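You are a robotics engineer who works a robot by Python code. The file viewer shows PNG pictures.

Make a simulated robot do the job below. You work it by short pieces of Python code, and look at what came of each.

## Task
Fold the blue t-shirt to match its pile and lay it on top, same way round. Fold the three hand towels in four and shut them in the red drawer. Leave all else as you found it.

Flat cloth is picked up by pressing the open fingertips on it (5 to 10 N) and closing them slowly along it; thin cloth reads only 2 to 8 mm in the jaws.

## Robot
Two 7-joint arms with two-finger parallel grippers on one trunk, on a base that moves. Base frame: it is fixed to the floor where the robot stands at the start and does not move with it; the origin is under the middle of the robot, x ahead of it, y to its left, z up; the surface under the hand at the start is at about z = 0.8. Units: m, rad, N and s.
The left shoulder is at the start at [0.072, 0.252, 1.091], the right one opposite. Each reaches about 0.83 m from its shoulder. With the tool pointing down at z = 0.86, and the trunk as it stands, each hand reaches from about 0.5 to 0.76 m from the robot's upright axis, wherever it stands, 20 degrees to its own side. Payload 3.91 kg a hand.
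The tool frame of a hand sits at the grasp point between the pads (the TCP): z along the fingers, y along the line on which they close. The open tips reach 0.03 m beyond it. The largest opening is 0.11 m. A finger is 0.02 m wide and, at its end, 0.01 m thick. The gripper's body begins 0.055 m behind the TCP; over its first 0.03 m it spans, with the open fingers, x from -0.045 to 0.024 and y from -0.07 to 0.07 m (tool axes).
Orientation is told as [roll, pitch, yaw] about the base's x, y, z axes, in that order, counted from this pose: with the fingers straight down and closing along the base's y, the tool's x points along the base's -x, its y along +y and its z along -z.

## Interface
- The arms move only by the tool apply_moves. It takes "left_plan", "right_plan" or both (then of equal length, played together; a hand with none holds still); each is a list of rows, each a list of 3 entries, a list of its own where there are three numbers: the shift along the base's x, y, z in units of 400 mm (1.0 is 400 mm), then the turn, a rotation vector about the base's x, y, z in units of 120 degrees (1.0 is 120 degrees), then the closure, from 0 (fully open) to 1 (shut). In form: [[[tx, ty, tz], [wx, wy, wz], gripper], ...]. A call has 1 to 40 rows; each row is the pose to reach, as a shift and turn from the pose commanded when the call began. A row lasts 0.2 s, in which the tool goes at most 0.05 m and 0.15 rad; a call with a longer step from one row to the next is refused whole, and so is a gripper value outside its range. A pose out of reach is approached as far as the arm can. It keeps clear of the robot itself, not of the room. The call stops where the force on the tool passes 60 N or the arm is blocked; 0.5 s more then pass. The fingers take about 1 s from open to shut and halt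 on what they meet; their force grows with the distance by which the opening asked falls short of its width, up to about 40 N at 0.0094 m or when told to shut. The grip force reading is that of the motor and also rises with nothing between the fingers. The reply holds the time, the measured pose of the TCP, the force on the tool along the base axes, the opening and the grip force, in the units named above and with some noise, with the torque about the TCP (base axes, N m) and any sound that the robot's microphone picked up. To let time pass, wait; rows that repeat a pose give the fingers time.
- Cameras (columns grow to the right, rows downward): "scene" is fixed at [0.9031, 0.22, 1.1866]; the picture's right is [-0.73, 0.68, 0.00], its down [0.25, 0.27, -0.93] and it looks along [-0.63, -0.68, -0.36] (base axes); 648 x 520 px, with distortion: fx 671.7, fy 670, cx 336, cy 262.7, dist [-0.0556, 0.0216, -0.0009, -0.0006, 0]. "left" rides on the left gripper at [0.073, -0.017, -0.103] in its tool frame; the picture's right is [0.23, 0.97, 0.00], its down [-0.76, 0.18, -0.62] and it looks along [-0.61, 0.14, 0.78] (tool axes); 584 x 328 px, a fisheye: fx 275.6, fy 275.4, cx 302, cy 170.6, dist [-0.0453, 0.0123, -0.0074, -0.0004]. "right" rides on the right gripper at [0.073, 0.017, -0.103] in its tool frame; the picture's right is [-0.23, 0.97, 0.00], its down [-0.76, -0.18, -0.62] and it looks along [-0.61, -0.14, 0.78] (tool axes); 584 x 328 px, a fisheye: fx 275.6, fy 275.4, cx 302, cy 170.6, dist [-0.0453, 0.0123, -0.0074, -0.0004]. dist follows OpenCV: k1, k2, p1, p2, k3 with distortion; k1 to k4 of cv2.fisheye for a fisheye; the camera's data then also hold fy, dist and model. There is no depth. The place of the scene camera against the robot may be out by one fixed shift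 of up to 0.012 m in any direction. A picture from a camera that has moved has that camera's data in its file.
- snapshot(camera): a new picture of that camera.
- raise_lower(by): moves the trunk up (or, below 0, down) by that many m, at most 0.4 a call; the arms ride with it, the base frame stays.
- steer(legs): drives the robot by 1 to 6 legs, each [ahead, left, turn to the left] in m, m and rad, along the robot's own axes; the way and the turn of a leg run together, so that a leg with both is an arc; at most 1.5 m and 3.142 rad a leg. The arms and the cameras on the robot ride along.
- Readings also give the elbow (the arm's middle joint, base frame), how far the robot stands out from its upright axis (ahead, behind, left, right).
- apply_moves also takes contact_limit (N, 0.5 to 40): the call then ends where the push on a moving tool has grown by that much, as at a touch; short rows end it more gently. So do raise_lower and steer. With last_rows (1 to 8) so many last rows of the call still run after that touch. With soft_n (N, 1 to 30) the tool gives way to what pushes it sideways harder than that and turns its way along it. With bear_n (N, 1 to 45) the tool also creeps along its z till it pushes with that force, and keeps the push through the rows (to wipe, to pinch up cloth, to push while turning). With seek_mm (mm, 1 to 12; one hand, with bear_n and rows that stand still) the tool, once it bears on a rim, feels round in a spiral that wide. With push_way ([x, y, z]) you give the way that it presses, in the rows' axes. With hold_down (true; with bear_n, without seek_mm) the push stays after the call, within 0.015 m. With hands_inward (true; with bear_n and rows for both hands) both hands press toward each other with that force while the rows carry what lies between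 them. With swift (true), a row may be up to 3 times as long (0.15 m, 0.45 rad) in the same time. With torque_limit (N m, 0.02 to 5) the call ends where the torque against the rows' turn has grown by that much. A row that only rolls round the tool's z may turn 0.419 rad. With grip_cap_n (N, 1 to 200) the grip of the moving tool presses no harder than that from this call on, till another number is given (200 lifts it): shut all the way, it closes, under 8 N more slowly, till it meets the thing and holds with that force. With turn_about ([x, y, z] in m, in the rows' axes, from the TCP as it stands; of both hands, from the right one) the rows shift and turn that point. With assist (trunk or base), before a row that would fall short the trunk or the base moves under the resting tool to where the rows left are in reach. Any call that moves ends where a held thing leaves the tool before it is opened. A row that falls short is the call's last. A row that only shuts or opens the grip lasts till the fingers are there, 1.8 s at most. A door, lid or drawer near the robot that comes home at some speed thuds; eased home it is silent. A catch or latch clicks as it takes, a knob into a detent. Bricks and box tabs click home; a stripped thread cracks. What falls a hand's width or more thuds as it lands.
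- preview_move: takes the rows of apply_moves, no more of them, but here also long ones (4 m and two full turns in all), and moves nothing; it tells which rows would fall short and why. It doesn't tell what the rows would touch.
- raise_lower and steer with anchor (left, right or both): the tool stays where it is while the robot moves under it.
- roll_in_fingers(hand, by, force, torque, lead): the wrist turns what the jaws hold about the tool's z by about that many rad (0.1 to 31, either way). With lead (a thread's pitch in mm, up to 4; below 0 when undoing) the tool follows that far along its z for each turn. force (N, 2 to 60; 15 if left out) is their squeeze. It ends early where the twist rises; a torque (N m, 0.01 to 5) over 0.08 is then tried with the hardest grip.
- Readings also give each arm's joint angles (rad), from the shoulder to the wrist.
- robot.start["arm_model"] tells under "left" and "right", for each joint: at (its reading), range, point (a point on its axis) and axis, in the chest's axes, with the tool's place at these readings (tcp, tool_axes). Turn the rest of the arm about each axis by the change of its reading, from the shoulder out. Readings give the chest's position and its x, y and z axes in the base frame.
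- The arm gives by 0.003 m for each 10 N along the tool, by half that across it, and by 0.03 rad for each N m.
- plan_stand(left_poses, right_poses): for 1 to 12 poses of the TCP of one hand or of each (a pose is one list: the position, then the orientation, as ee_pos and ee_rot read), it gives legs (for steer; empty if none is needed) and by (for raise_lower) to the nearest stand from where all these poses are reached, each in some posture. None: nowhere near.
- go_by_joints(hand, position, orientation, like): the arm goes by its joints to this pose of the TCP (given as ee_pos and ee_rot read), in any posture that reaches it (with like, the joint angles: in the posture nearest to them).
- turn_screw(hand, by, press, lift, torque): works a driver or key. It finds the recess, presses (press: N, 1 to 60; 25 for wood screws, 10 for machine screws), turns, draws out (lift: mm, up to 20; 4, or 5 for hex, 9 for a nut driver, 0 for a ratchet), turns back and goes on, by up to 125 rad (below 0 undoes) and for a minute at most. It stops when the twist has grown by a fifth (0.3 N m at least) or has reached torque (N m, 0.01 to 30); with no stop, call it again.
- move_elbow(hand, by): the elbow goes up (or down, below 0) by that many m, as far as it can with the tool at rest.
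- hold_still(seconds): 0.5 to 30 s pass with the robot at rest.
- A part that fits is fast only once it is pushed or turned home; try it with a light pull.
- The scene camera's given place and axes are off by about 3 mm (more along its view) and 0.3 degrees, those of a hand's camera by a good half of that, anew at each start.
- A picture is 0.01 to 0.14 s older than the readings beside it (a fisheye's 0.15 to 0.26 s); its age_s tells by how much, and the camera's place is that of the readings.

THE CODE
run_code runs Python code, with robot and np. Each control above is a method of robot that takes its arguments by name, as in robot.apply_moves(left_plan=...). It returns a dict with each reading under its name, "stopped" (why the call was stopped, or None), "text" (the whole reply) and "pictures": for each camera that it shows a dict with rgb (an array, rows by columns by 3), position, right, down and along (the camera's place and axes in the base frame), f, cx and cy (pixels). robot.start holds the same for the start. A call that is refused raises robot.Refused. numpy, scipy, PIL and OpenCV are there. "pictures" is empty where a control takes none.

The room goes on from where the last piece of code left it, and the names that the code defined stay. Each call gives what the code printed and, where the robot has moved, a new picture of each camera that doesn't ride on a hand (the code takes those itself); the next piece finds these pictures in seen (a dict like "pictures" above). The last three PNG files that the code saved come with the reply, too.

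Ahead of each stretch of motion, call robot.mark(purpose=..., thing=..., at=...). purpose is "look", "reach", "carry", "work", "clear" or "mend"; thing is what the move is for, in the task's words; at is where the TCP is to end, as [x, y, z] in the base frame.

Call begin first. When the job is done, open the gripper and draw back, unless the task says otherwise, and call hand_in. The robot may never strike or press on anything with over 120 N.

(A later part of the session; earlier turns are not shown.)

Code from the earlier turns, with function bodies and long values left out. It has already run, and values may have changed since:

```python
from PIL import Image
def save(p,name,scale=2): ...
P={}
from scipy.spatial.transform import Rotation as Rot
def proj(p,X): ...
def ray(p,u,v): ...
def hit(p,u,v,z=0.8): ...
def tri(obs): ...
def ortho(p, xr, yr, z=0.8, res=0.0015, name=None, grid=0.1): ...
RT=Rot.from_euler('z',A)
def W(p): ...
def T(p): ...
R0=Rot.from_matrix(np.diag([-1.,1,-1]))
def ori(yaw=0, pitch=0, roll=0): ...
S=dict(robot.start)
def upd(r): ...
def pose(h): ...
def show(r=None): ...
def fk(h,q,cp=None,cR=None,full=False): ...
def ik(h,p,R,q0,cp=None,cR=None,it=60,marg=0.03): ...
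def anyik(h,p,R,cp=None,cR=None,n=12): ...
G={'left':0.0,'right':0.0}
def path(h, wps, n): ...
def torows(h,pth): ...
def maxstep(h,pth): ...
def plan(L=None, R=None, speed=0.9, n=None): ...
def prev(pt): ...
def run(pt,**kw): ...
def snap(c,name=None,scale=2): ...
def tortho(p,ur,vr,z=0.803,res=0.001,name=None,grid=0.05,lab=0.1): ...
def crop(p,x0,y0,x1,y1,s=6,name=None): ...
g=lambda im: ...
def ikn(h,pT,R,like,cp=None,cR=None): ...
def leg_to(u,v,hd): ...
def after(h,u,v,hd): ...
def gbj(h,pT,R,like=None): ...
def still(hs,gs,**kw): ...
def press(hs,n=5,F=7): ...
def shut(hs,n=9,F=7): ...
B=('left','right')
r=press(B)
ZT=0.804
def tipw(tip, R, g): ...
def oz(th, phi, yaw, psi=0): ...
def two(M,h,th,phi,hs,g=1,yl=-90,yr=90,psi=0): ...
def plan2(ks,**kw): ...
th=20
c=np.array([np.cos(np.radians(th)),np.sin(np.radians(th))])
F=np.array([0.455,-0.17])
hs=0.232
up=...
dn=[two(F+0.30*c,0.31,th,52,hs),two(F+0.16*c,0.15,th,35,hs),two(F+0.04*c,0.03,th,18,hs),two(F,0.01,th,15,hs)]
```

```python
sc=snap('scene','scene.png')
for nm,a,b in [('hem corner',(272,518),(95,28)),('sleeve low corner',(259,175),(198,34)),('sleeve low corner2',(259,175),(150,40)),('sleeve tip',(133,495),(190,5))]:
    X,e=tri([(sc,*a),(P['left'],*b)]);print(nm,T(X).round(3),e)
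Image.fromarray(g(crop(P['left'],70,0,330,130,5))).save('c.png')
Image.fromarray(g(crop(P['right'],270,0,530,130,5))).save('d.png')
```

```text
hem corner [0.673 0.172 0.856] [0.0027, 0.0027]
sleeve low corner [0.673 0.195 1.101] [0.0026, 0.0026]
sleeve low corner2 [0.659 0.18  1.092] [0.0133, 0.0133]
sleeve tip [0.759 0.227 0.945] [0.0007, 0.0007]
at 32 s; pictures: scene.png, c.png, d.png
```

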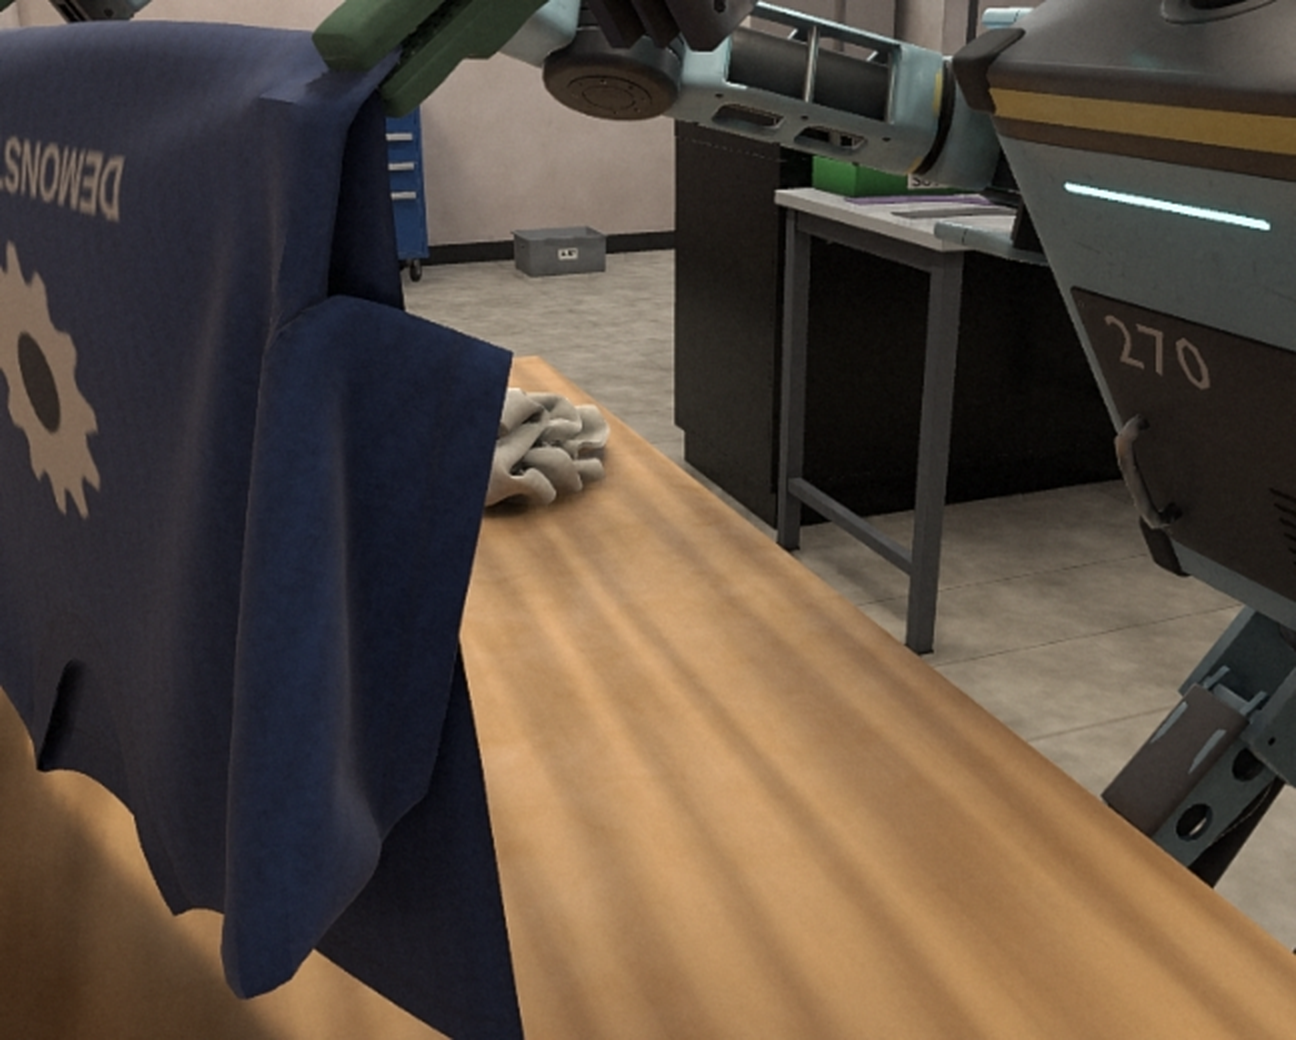

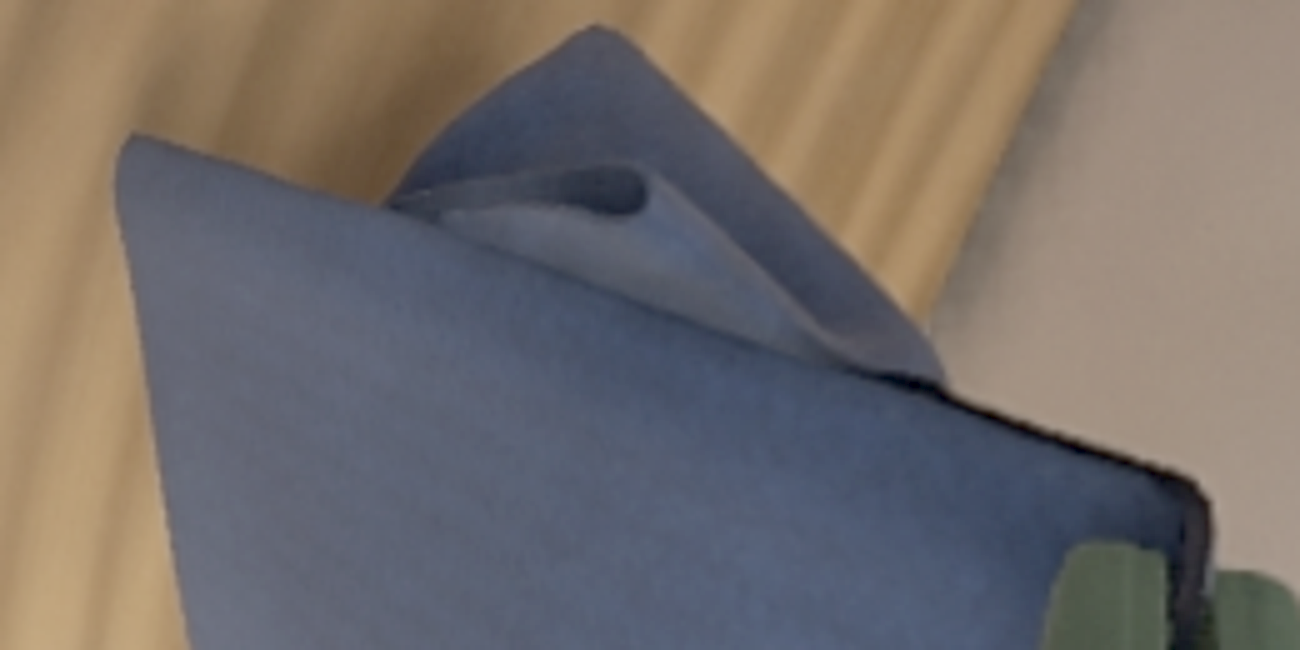

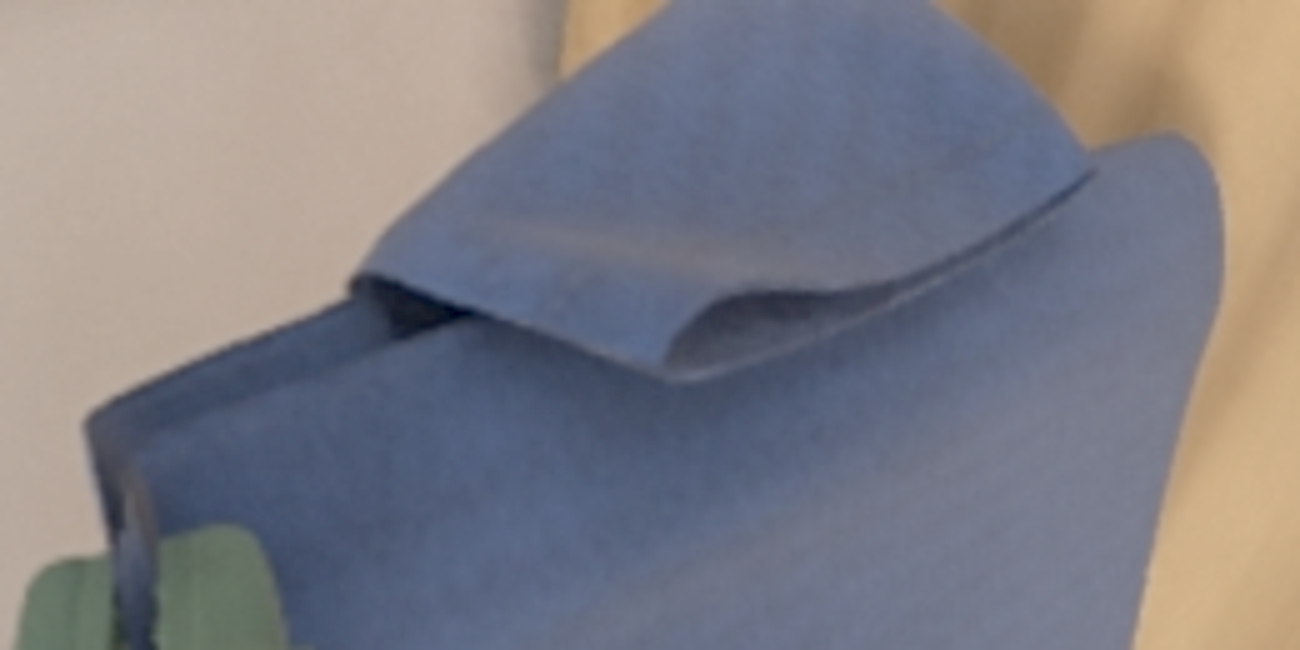

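```python
dn=[two(F+0.362*c,0.335,th,55,hs),two(F+0.325*c,0.30,th,52,hs),two(F+0.25*c,0.245,th,45,hs),two(F+0.14*c,0.145,th,34,hs),two(F+0.035*c,0.04,th,18,hs),two(F-0.015*c,0.01,th,14,hs)]
pt=plan2(dn,speed=0.5);r=prev(pt)
if 'every row' in r['text']:
    robot.mark(purpose='work',thing='blue t-shirt',at=W(dn[-1][0][0]).tolist())
    run(pt)
sc=snap('scene','scene.png');snap('left');snap('right')
Image.fromarray(np.vstack([P['left']['rgb'],P['right']['rgb']])).resize((1168,1312)).save('h.png')
tortho(sc,(0.3,0.92),(-0.6,0.35),res=0.0008,name='o.png')
```

```text
preview(21 rows): left hand would fall short: row 20, 21 (row 20: joint 4 at its end (1 is at the shoulder); short by 0.007 m and 0.0 rad; the last pose is in reach with the trunk moved by 0.05 m; with assist the robot looks for a place from which the rows are in reach)
at 34 s; pictures: scene, scene.png, h.png, o.png
```

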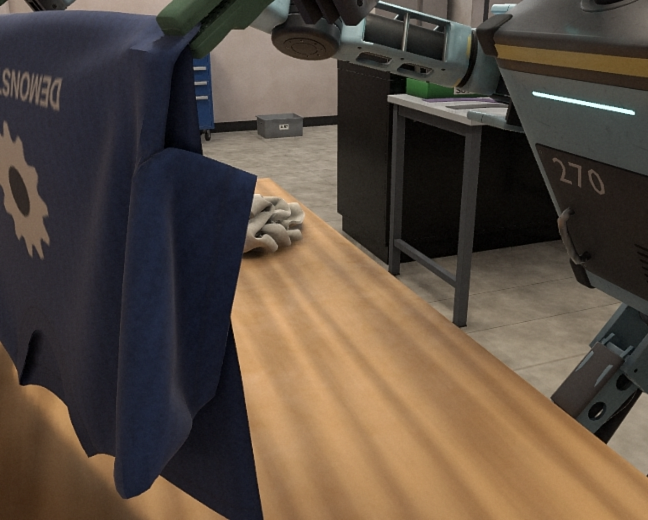

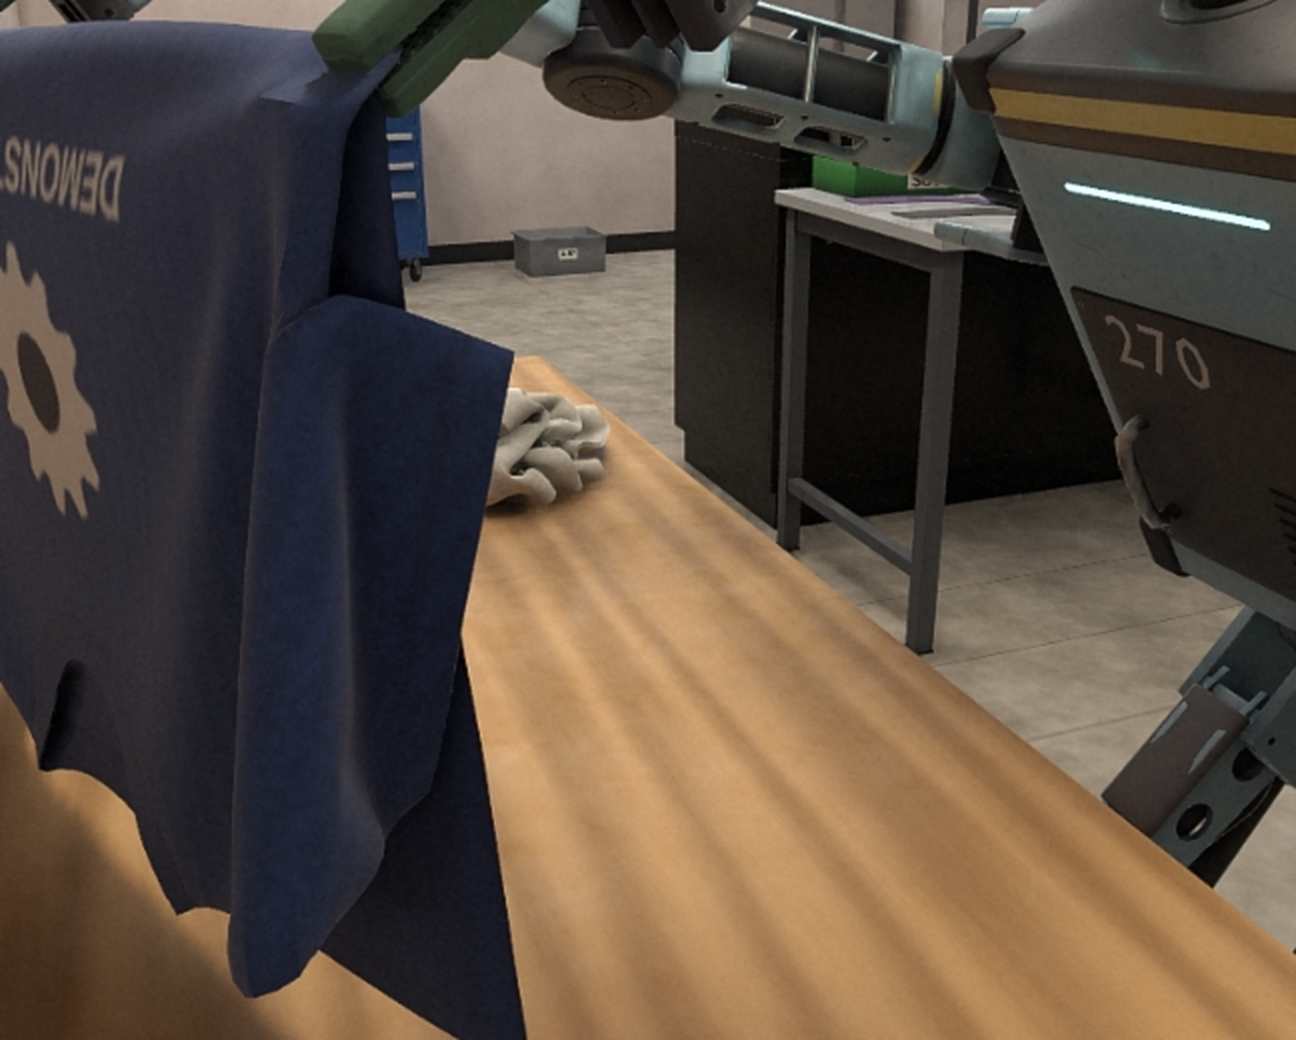

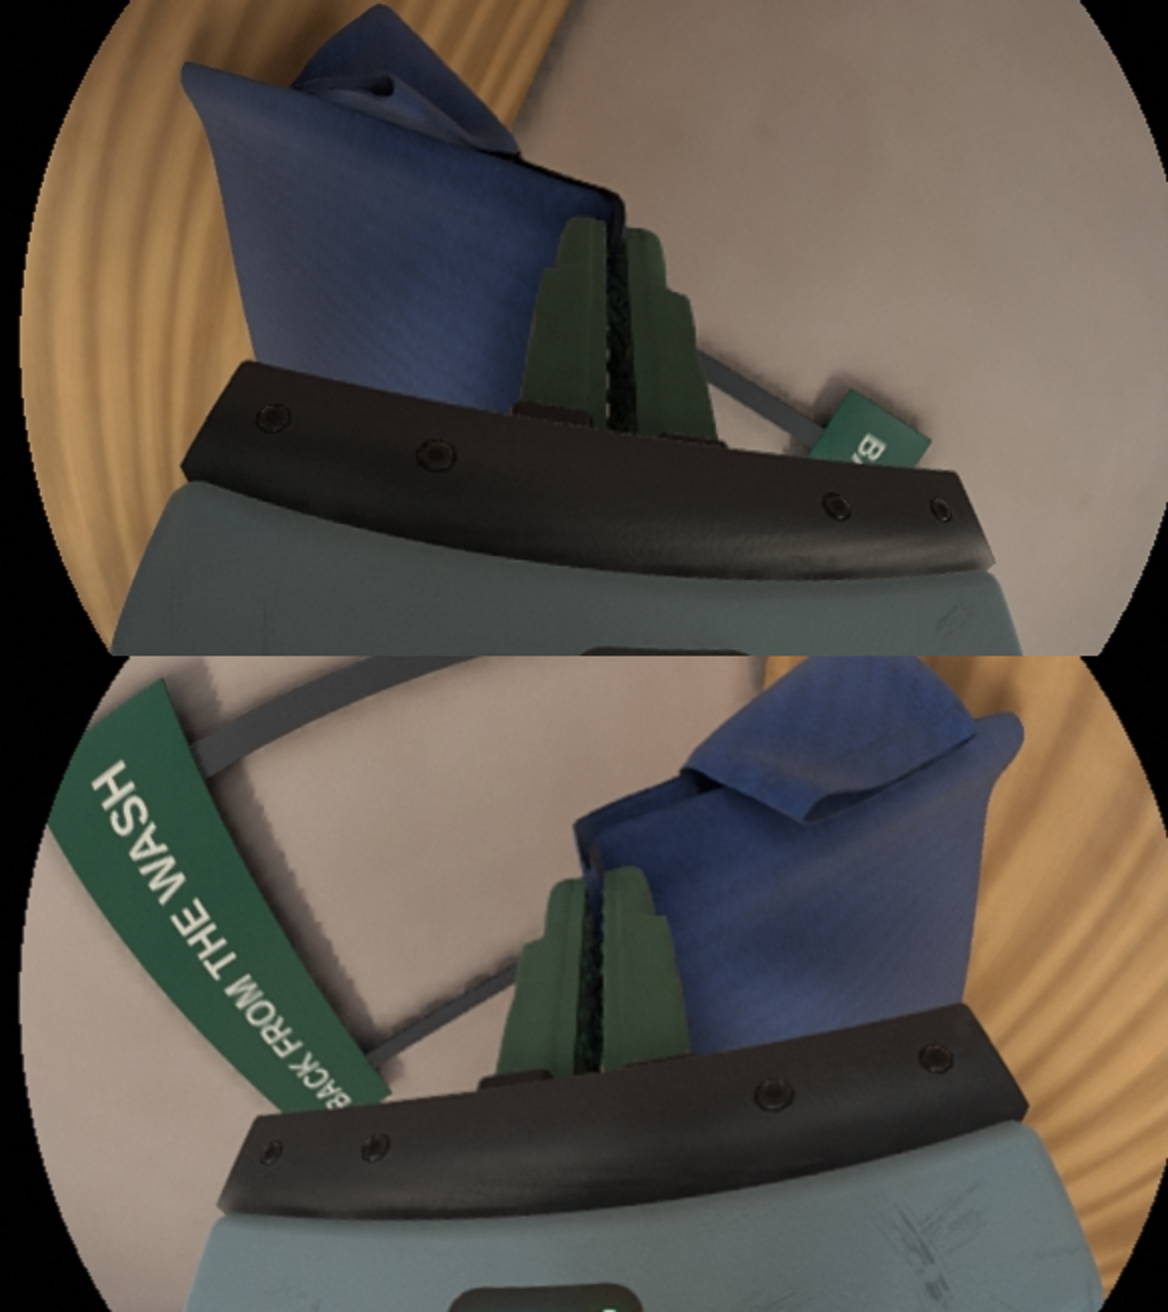

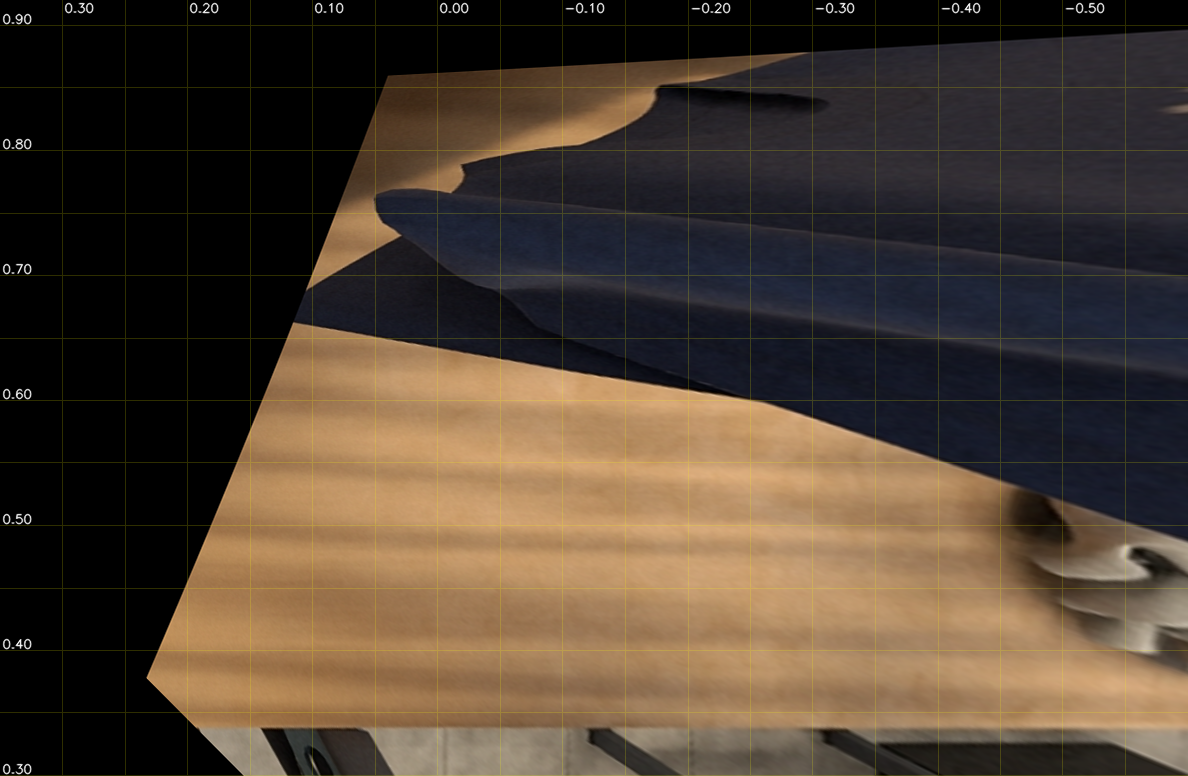

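```python
dn=[two(F+0.362*c,0.335,th,55,hs),two(F+0.325*c,0.30,th,52,hs),two(F+0.25*c,0.245,th,(40,45),hs),two(F+0.14*c,0.145,th,(24,34),hs),two(F+0.035*c,0.04,th,(8,20),hs),two(F-0.015*c,0.01,th,(3,15),hs)]
pt=plan2(dn,speed=0.5);r=prev(pt)
def hands(name='h.png'):
    snap('left');snap('right')
    Image.fromarray(np.vstack([P['left']['rgb'],P['right']['rgb']])).resize((1168,1312),Image.LANCZOS).save(name)
if 'every row' in r['text']:
    robot.mark(purpose='work',thing='blue t-shirt',at=W(dn[-1][0][0]).tolist())
    run(pt)
    sc=snap('scene','scene.png');hands()
    tortho(sc,(0.3,0.92),(-0.6,0.35),res=0.0008,name='o.png')
```

```text
preview(21 rows): every row is in reach
   left joints allow a turn about the tool's z of : [3.665, -2.618]
   right joints allow a turn about the tool's z of : [4.014, -2.094]
left T [0.3593 0.0418 0.8443] rpy [  3.2   0.  -70. ] F [ 0.4 -0.   0.8] w 0.0035 gf 40.3 q [ 1.98  0.71 -1.68  2.46  1.32 -1.56  0.55]
right T [ 0.5127 -0.3961  0.8443] rpy [-1.550e+01 -1.000e-01  1.101e+02] F [1.  0.6 2. ] w 0.0035 gf 40.5 q [ 1.8   1.16 -1.42  2.11  1.25 -1.3  -0.95]
base T [ 0.036 -0.098] hd -0.2 chest [ 0.092 -0.1    1.1  ] t 39.2
at 39 s; pictures: scene, scene.png, h.png, o.png
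```

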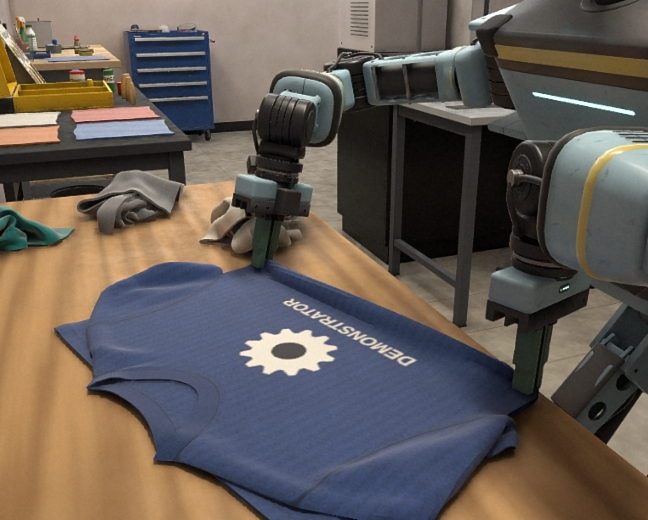

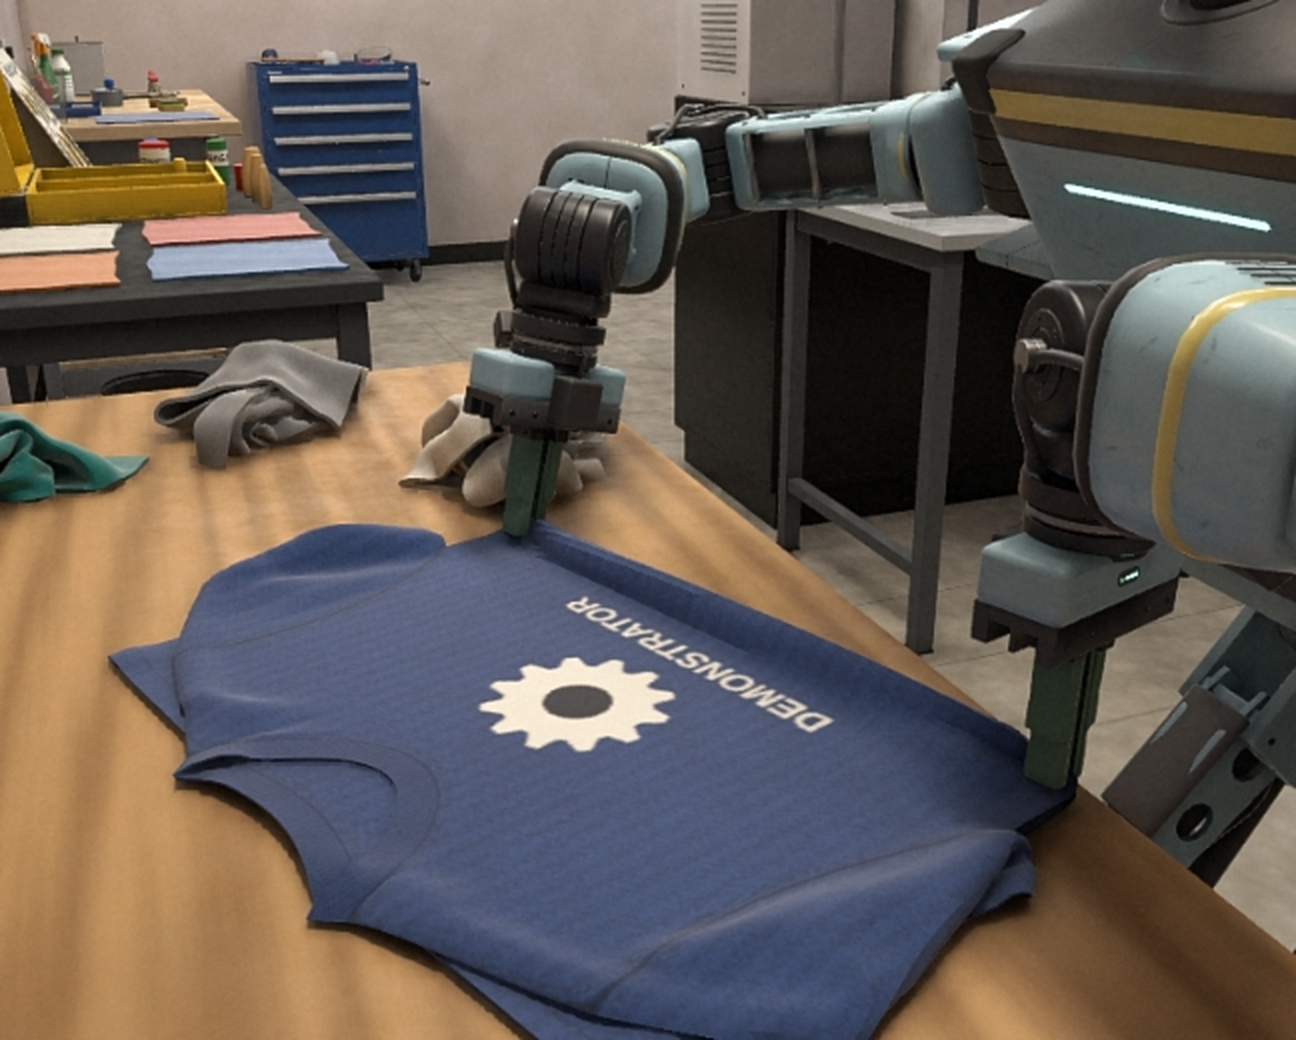

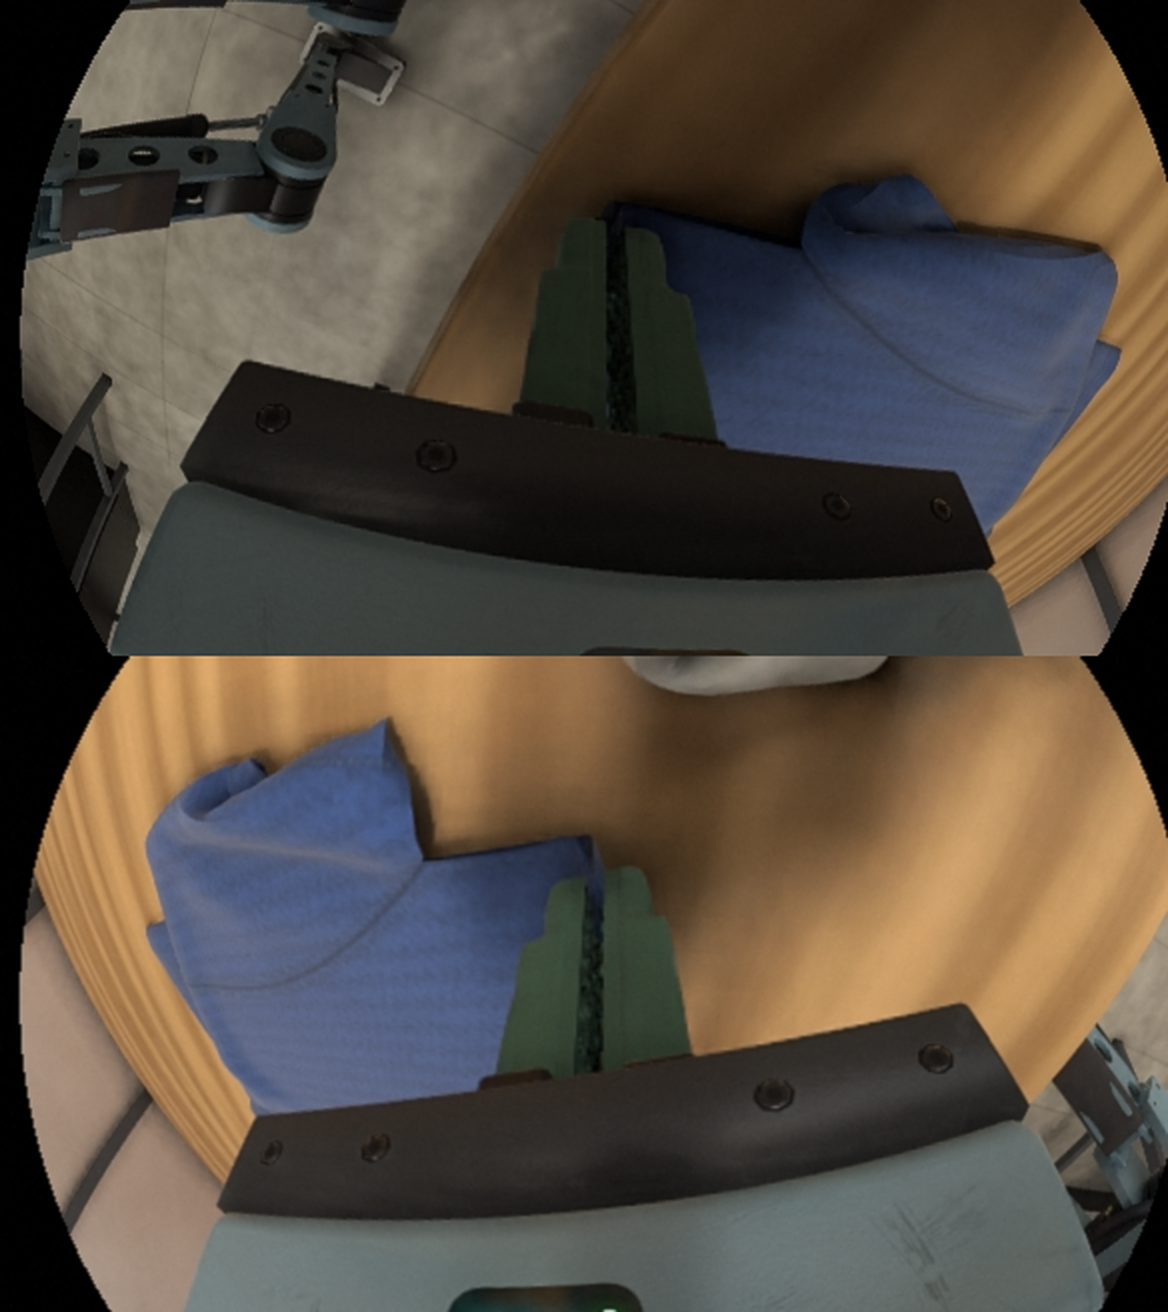

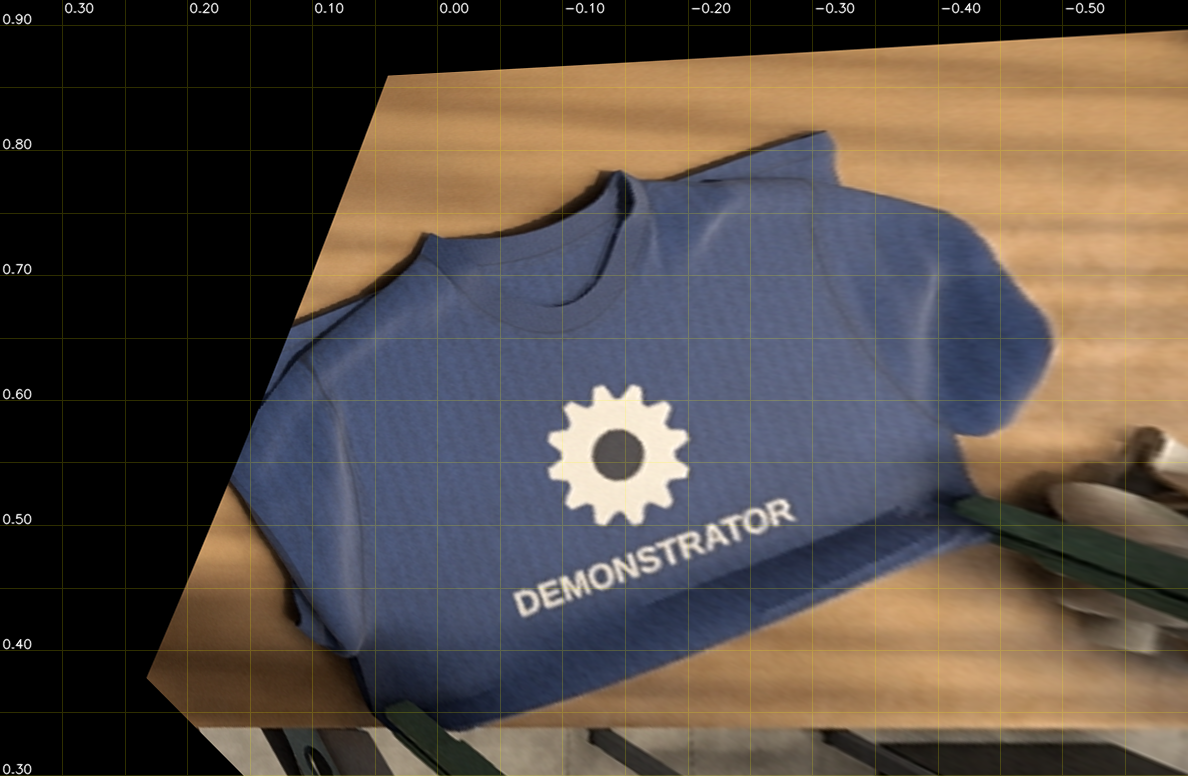

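```python
l=np.array([-c[1],c[0]]);F0=np.array([0.422,-0.184])
pL=F0+0.295*c+0.143*l; pR=F0+0.022*c+0.143*l; print(pL,pR)
def cur(h,dp=(0,0,0),g=None):
    p,R=pose(h); return (T(p)+np.array(dp),R,G[h] if g is None else g)
Lw=[cur('left',(0,0,0.075),0.65),(np.r_[0.52,0.07,0.93],ori(-118),0.55),(np.r_[pL,0.875],ori(-160),0.45)]
Rw=[cur('right',(0,0,0.075),0.65),(np.r_[0.45,-0.22,0.93],ori(62),0.55),(np.r_[pR,0.875],ori(20),0.45)]
pt=plan(L=Lw,R=Rw);prev(pt)
```

```text
[0.65030044 0.05127199] [ 0.39376436 -0.04209951]
preview(16 rows): every row is in reach
at 39 s; pictures: scene
```

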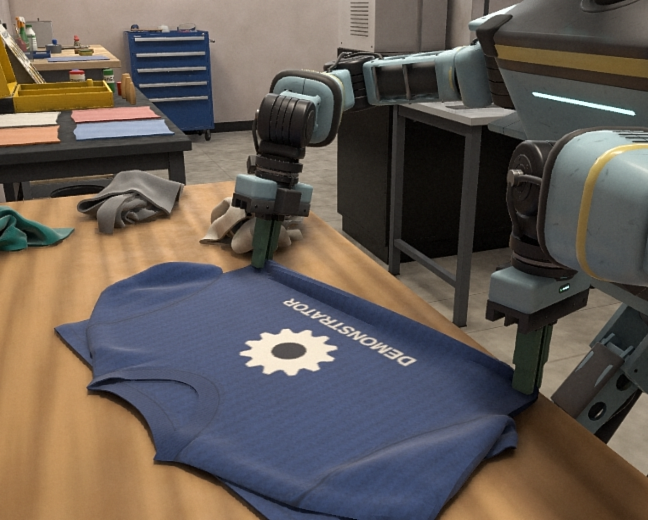

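```python
robot.mark(purpose='clear',thing='blue t-shirt',at=list(S['left_ee_pos']))
still(B,{h:[0.68] for h in B})
robot.mark(purpose='reach',thing='blue t-shirt',at=W(Lw[-1][0]).tolist())
run(plan(L=Lw,R=Rw))
sc=snap('scene');hands()
a=tortho(sc,(0.3,0.85),(-0.55,0.25),z=0.808,res=0.0008)
b=tortho(P['left'],(0.3,0.85),(-0.3,0.3),z=0.808,res=0.0008)
d=tortho(P['right'],(0.3,0.6),(-0.5,0.3),z=0.808,res=0.0008)
Image.fromarray(np.vstack([a,d[:,:a.shape[1]]])).save('o.png');Image.fromarray(b).save('b.png')
```

```text
left_mean force : [0.03, 0.0, 0.31]
   right_mean force : [0.58, 0.12, 0.83]
   left joints allow a turn about the tool's z of : [3.665, -2.618]
   right joints allow a turn about the tool's z of : [4.014, -2.094]
left T [0.3592 0.0418 0.8432] rpy [  3.2   0.  -70. ] F [-0.3 -0.   0. ] w 0.0354 gf 0.1 q [ 1.98  0.71 -1.68  2.46  1.32 -1.56  0.55]
right T [ 0.5125 -0.3963  0.8438] rpy [-1.510e+01 -1.000e-01  1.101e+02] F [ 0.2 -0.2  0.1] w 0.0354 gf 0.1 q [ 1.8   1.15 -1.42  2.11  1.25 -1.31 -0.95]
base T [ 0.036 -0.098] hd -0.2 chest [ 0.092 -0.1    1.1  ] t 40.0
   left joints allow a turn about the tool's z of : [1.047, -4.887]
   right joints allow a turn about the tool's z of : [1.571, -4.363]
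left T [0.6517 0.0516 0.8764] rpy [-1.0e-01  1.0e-01 -1.6e+02] F [-0.3 -0.1 -0.1] w 0.0605 gf 0.1 q [ 2.05  0.43 -1.55  1.27  1.52 -1.56 -1.95]
right T [ 0.3946 -0.042   0.8744] rpy [ 0.1  0.2 20.1] F [ 0.3 -0.3 -0.2] w 0.0605 gf 0.0 q [ 1.93  0.07 -1.5   1.89  1.43 -1.68  1.45]
base T [ 0.036 -0.098] hd -0.2 chest [ 0.092 -0.1    1.1  ] t 44.4
at 44 s; pictures: scene, h.png, o.png, b.png
```

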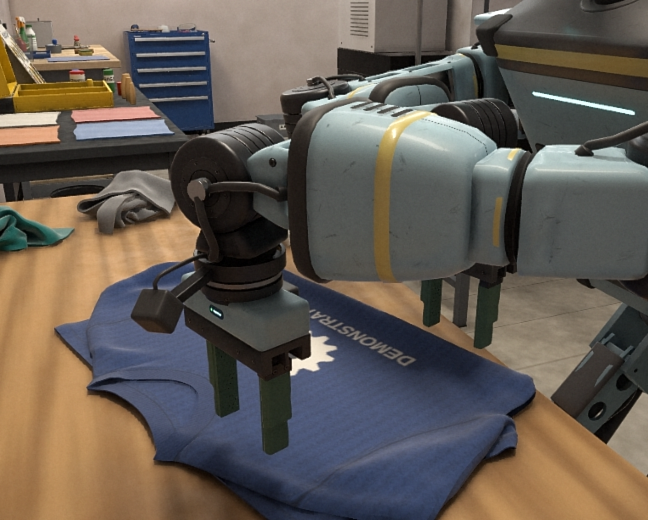

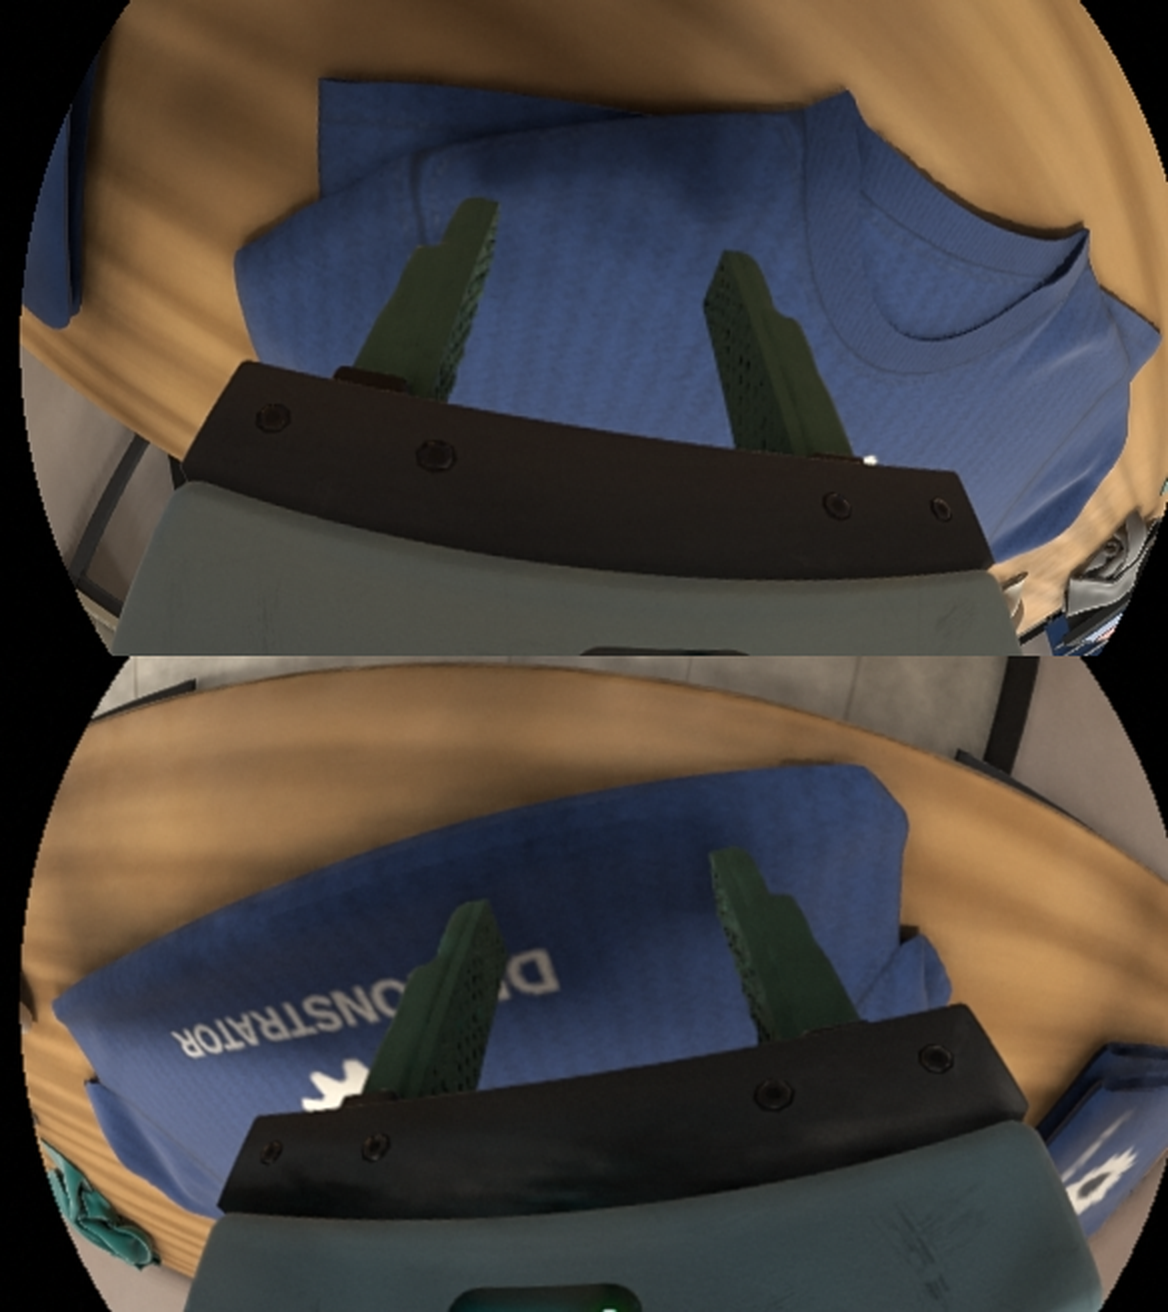

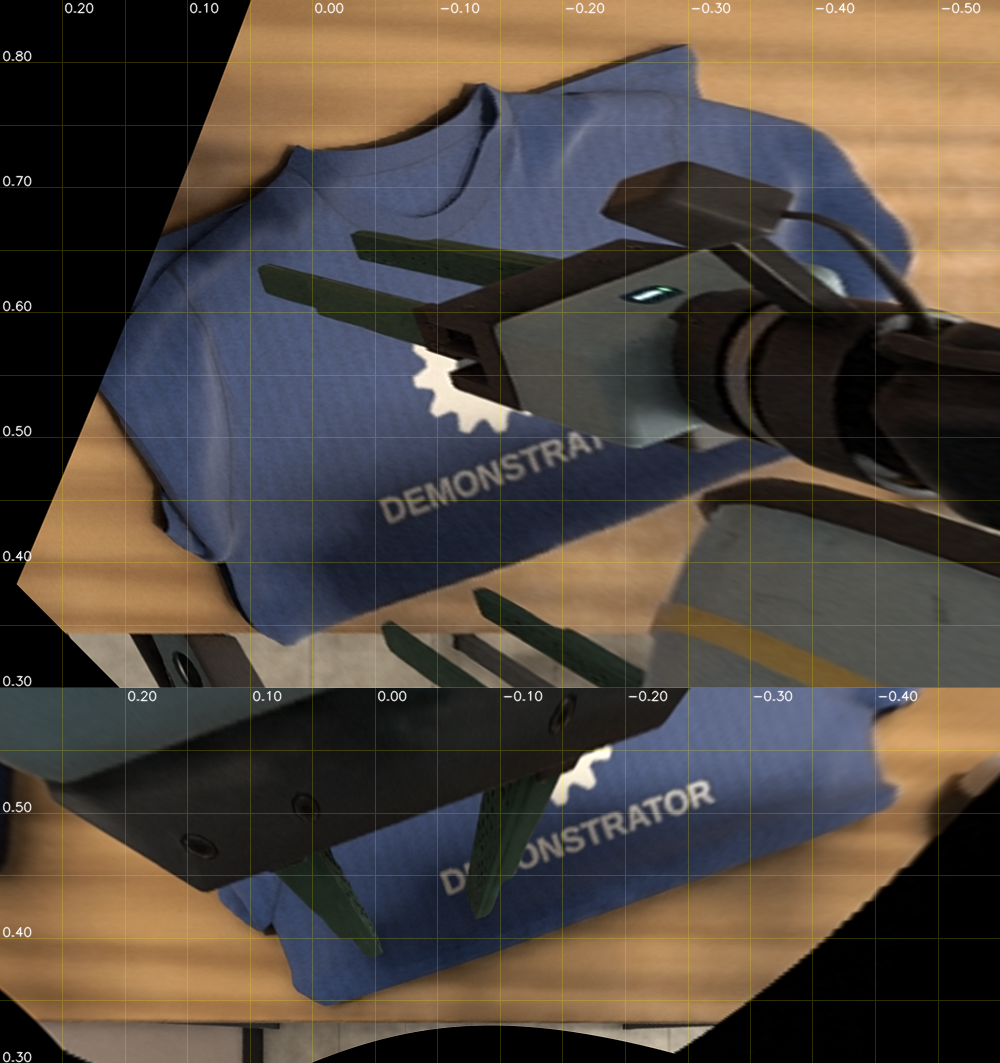

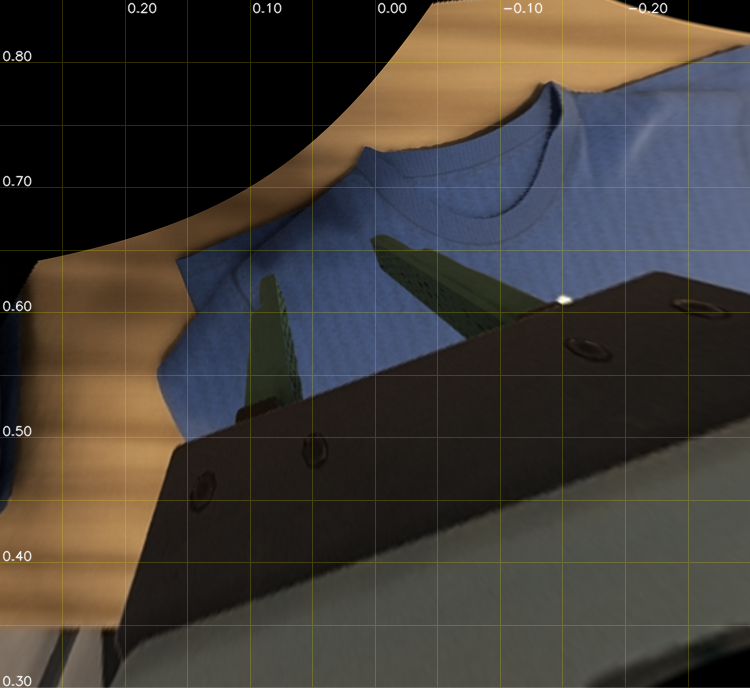

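```python
robot.mark(purpose='reach',thing='blue t-shirt',at=W(np.r_[pL,0.838]).tolist())
run(plan(L=[(np.r_[pL,0.848],ori(-160),0.45)],R=[(np.r_[pR,0.850],ori(20),0.45)],n=[2]))
press(B,n=5,F=8)
if min(S['left_force'][2],S['right_force'][2])>4:
    shut(B,n=6,F=8)
hands()
```

```text
left joints allow a turn about the tool's z of : [1.047, -4.887]
   right joints allow a turn about the tool's z of : [1.571, -4.363]
left T [0.6503 0.0512 0.8473] rpy [  -0.2    0.  -160. ] F [-0.4  0.1  0.1] w 0.0605 gf 0.0 q [ 2.    0.42 -1.56  1.26  1.48 -1.52 -1.95]
right T [ 0.3937 -0.0414  0.8505] rpy [-0.3 -0.2 20.1] F [ 0.1 -0.4 -0.2] w 0.0605 gf 0.0 q [ 1.9   0.07 -1.54  1.89  1.38 -1.65  1.45]
base T [ 0.036 -0.098] hd -0.2 chest [ 0.092 -0.1    1.1  ] t 45.2
   left_mean force : [0.16, 0.27, 2.14]
   right_mean force : [0.13, -0.12, 1.24]
   left joints allow a turn about the tool's z of : [1.047, -4.887]
   right joints allow a turn about the tool's z of : [1.571, -4.363]
left T [0.6502 0.0512 0.8367] rpy [ 1.0e-01  3.0e-01 -1.6e+02] F [0.6 0.9 7.8] w 0.0605 gf 0.0 q [ 1.98  0.42 -1.56  1.26  1.47 -1.5  -1.95]
right T [ 0.3931 -0.0421  0.8398] rpy [-0.5 -0.2 20.1] F [ 0.2 -0.2  2.4] w 0.0603 gf 0.0 q [ 1.88  0.07 -1.56  1.88  1.35 -1.64  1.45]
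base T [ 0.036 -0.098] hd -0.2 chest [ 0.091 -0.1    1.1  ] t 46.5
at 47 s; pictures: scene, h.png
```

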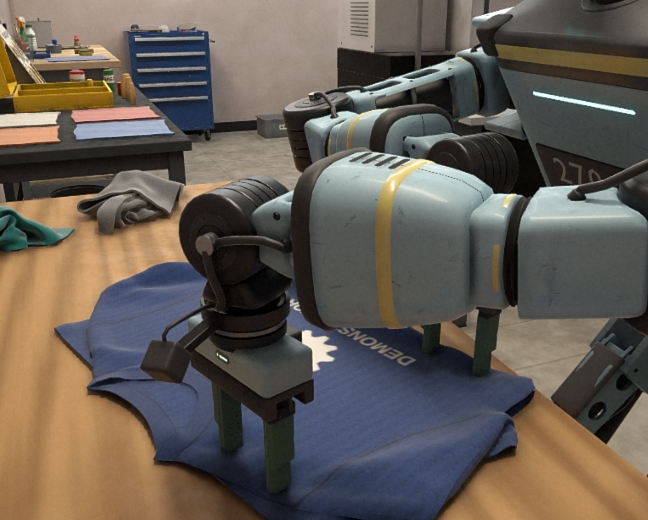

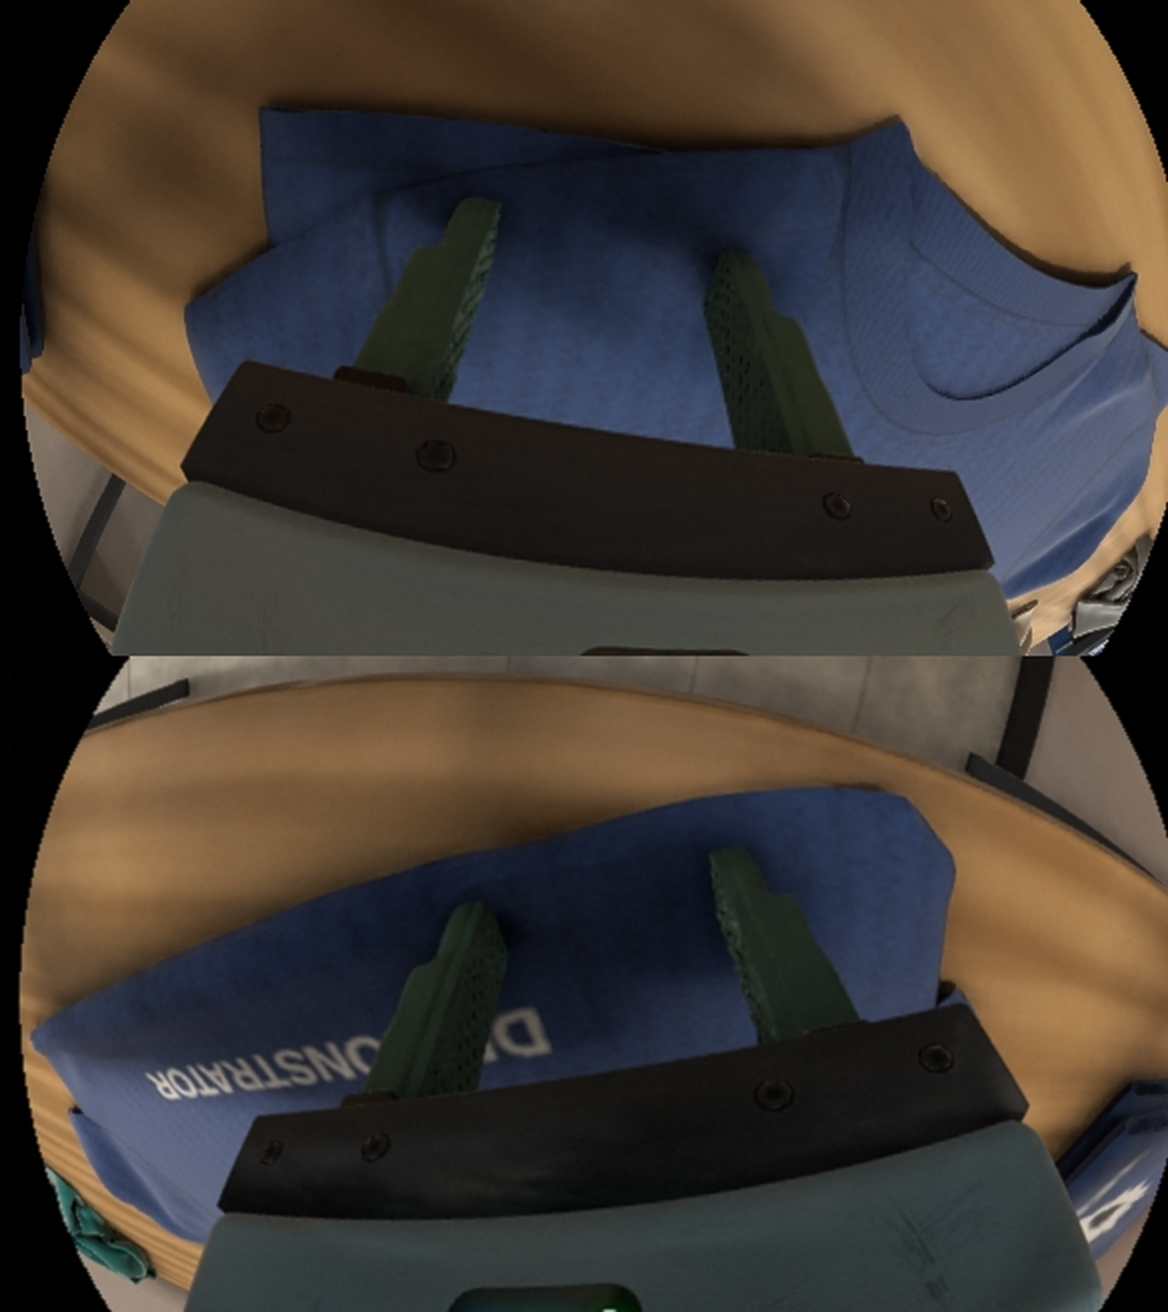

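```python
def pinch(hs,n0=3,n=6,F=8): return still(hs,{h:[G[h]]*n0+list(np.linspace(G[h],1,n+1)[1:])+[1] for h in hs},bear_n=F)
pinch(B,n0=4)
hands()
```

```text
left_mean force : [-0.61, 0.81, 7.89]
   right_mean force : [0.34, -0.17, 7.56]
   left joints allow a turn about the tool's z of : [1.047, -4.887]
   right joints allow a turn about the tool's z of : [1.571, -4.363]
left T [0.6493 0.0512 0.8367] rpy [ 1.000e-01 -1.000e-01 -1.603e+02] F [-1.1  1.1  8. ] w 0.0069 gf 19.4 q [ 1.97  0.42 -1.55  1.26  1.47 -1.5  -1.96]
right T [ 0.3929 -0.0414  0.8372] rpy [-0.3 -0.4 20. ] F [ 0.6 -0.7  8.4] w 0.0074 gf 24.9 q [ 1.87  0.07 -1.56  1.88  1.34 -1.64  1.45]
base T [ 0.036 -0.098] hd -0.2 chest [ 0.091 -0.1    1.1  ] t 54.8
at 55 s; pictures: scene, h.png
```

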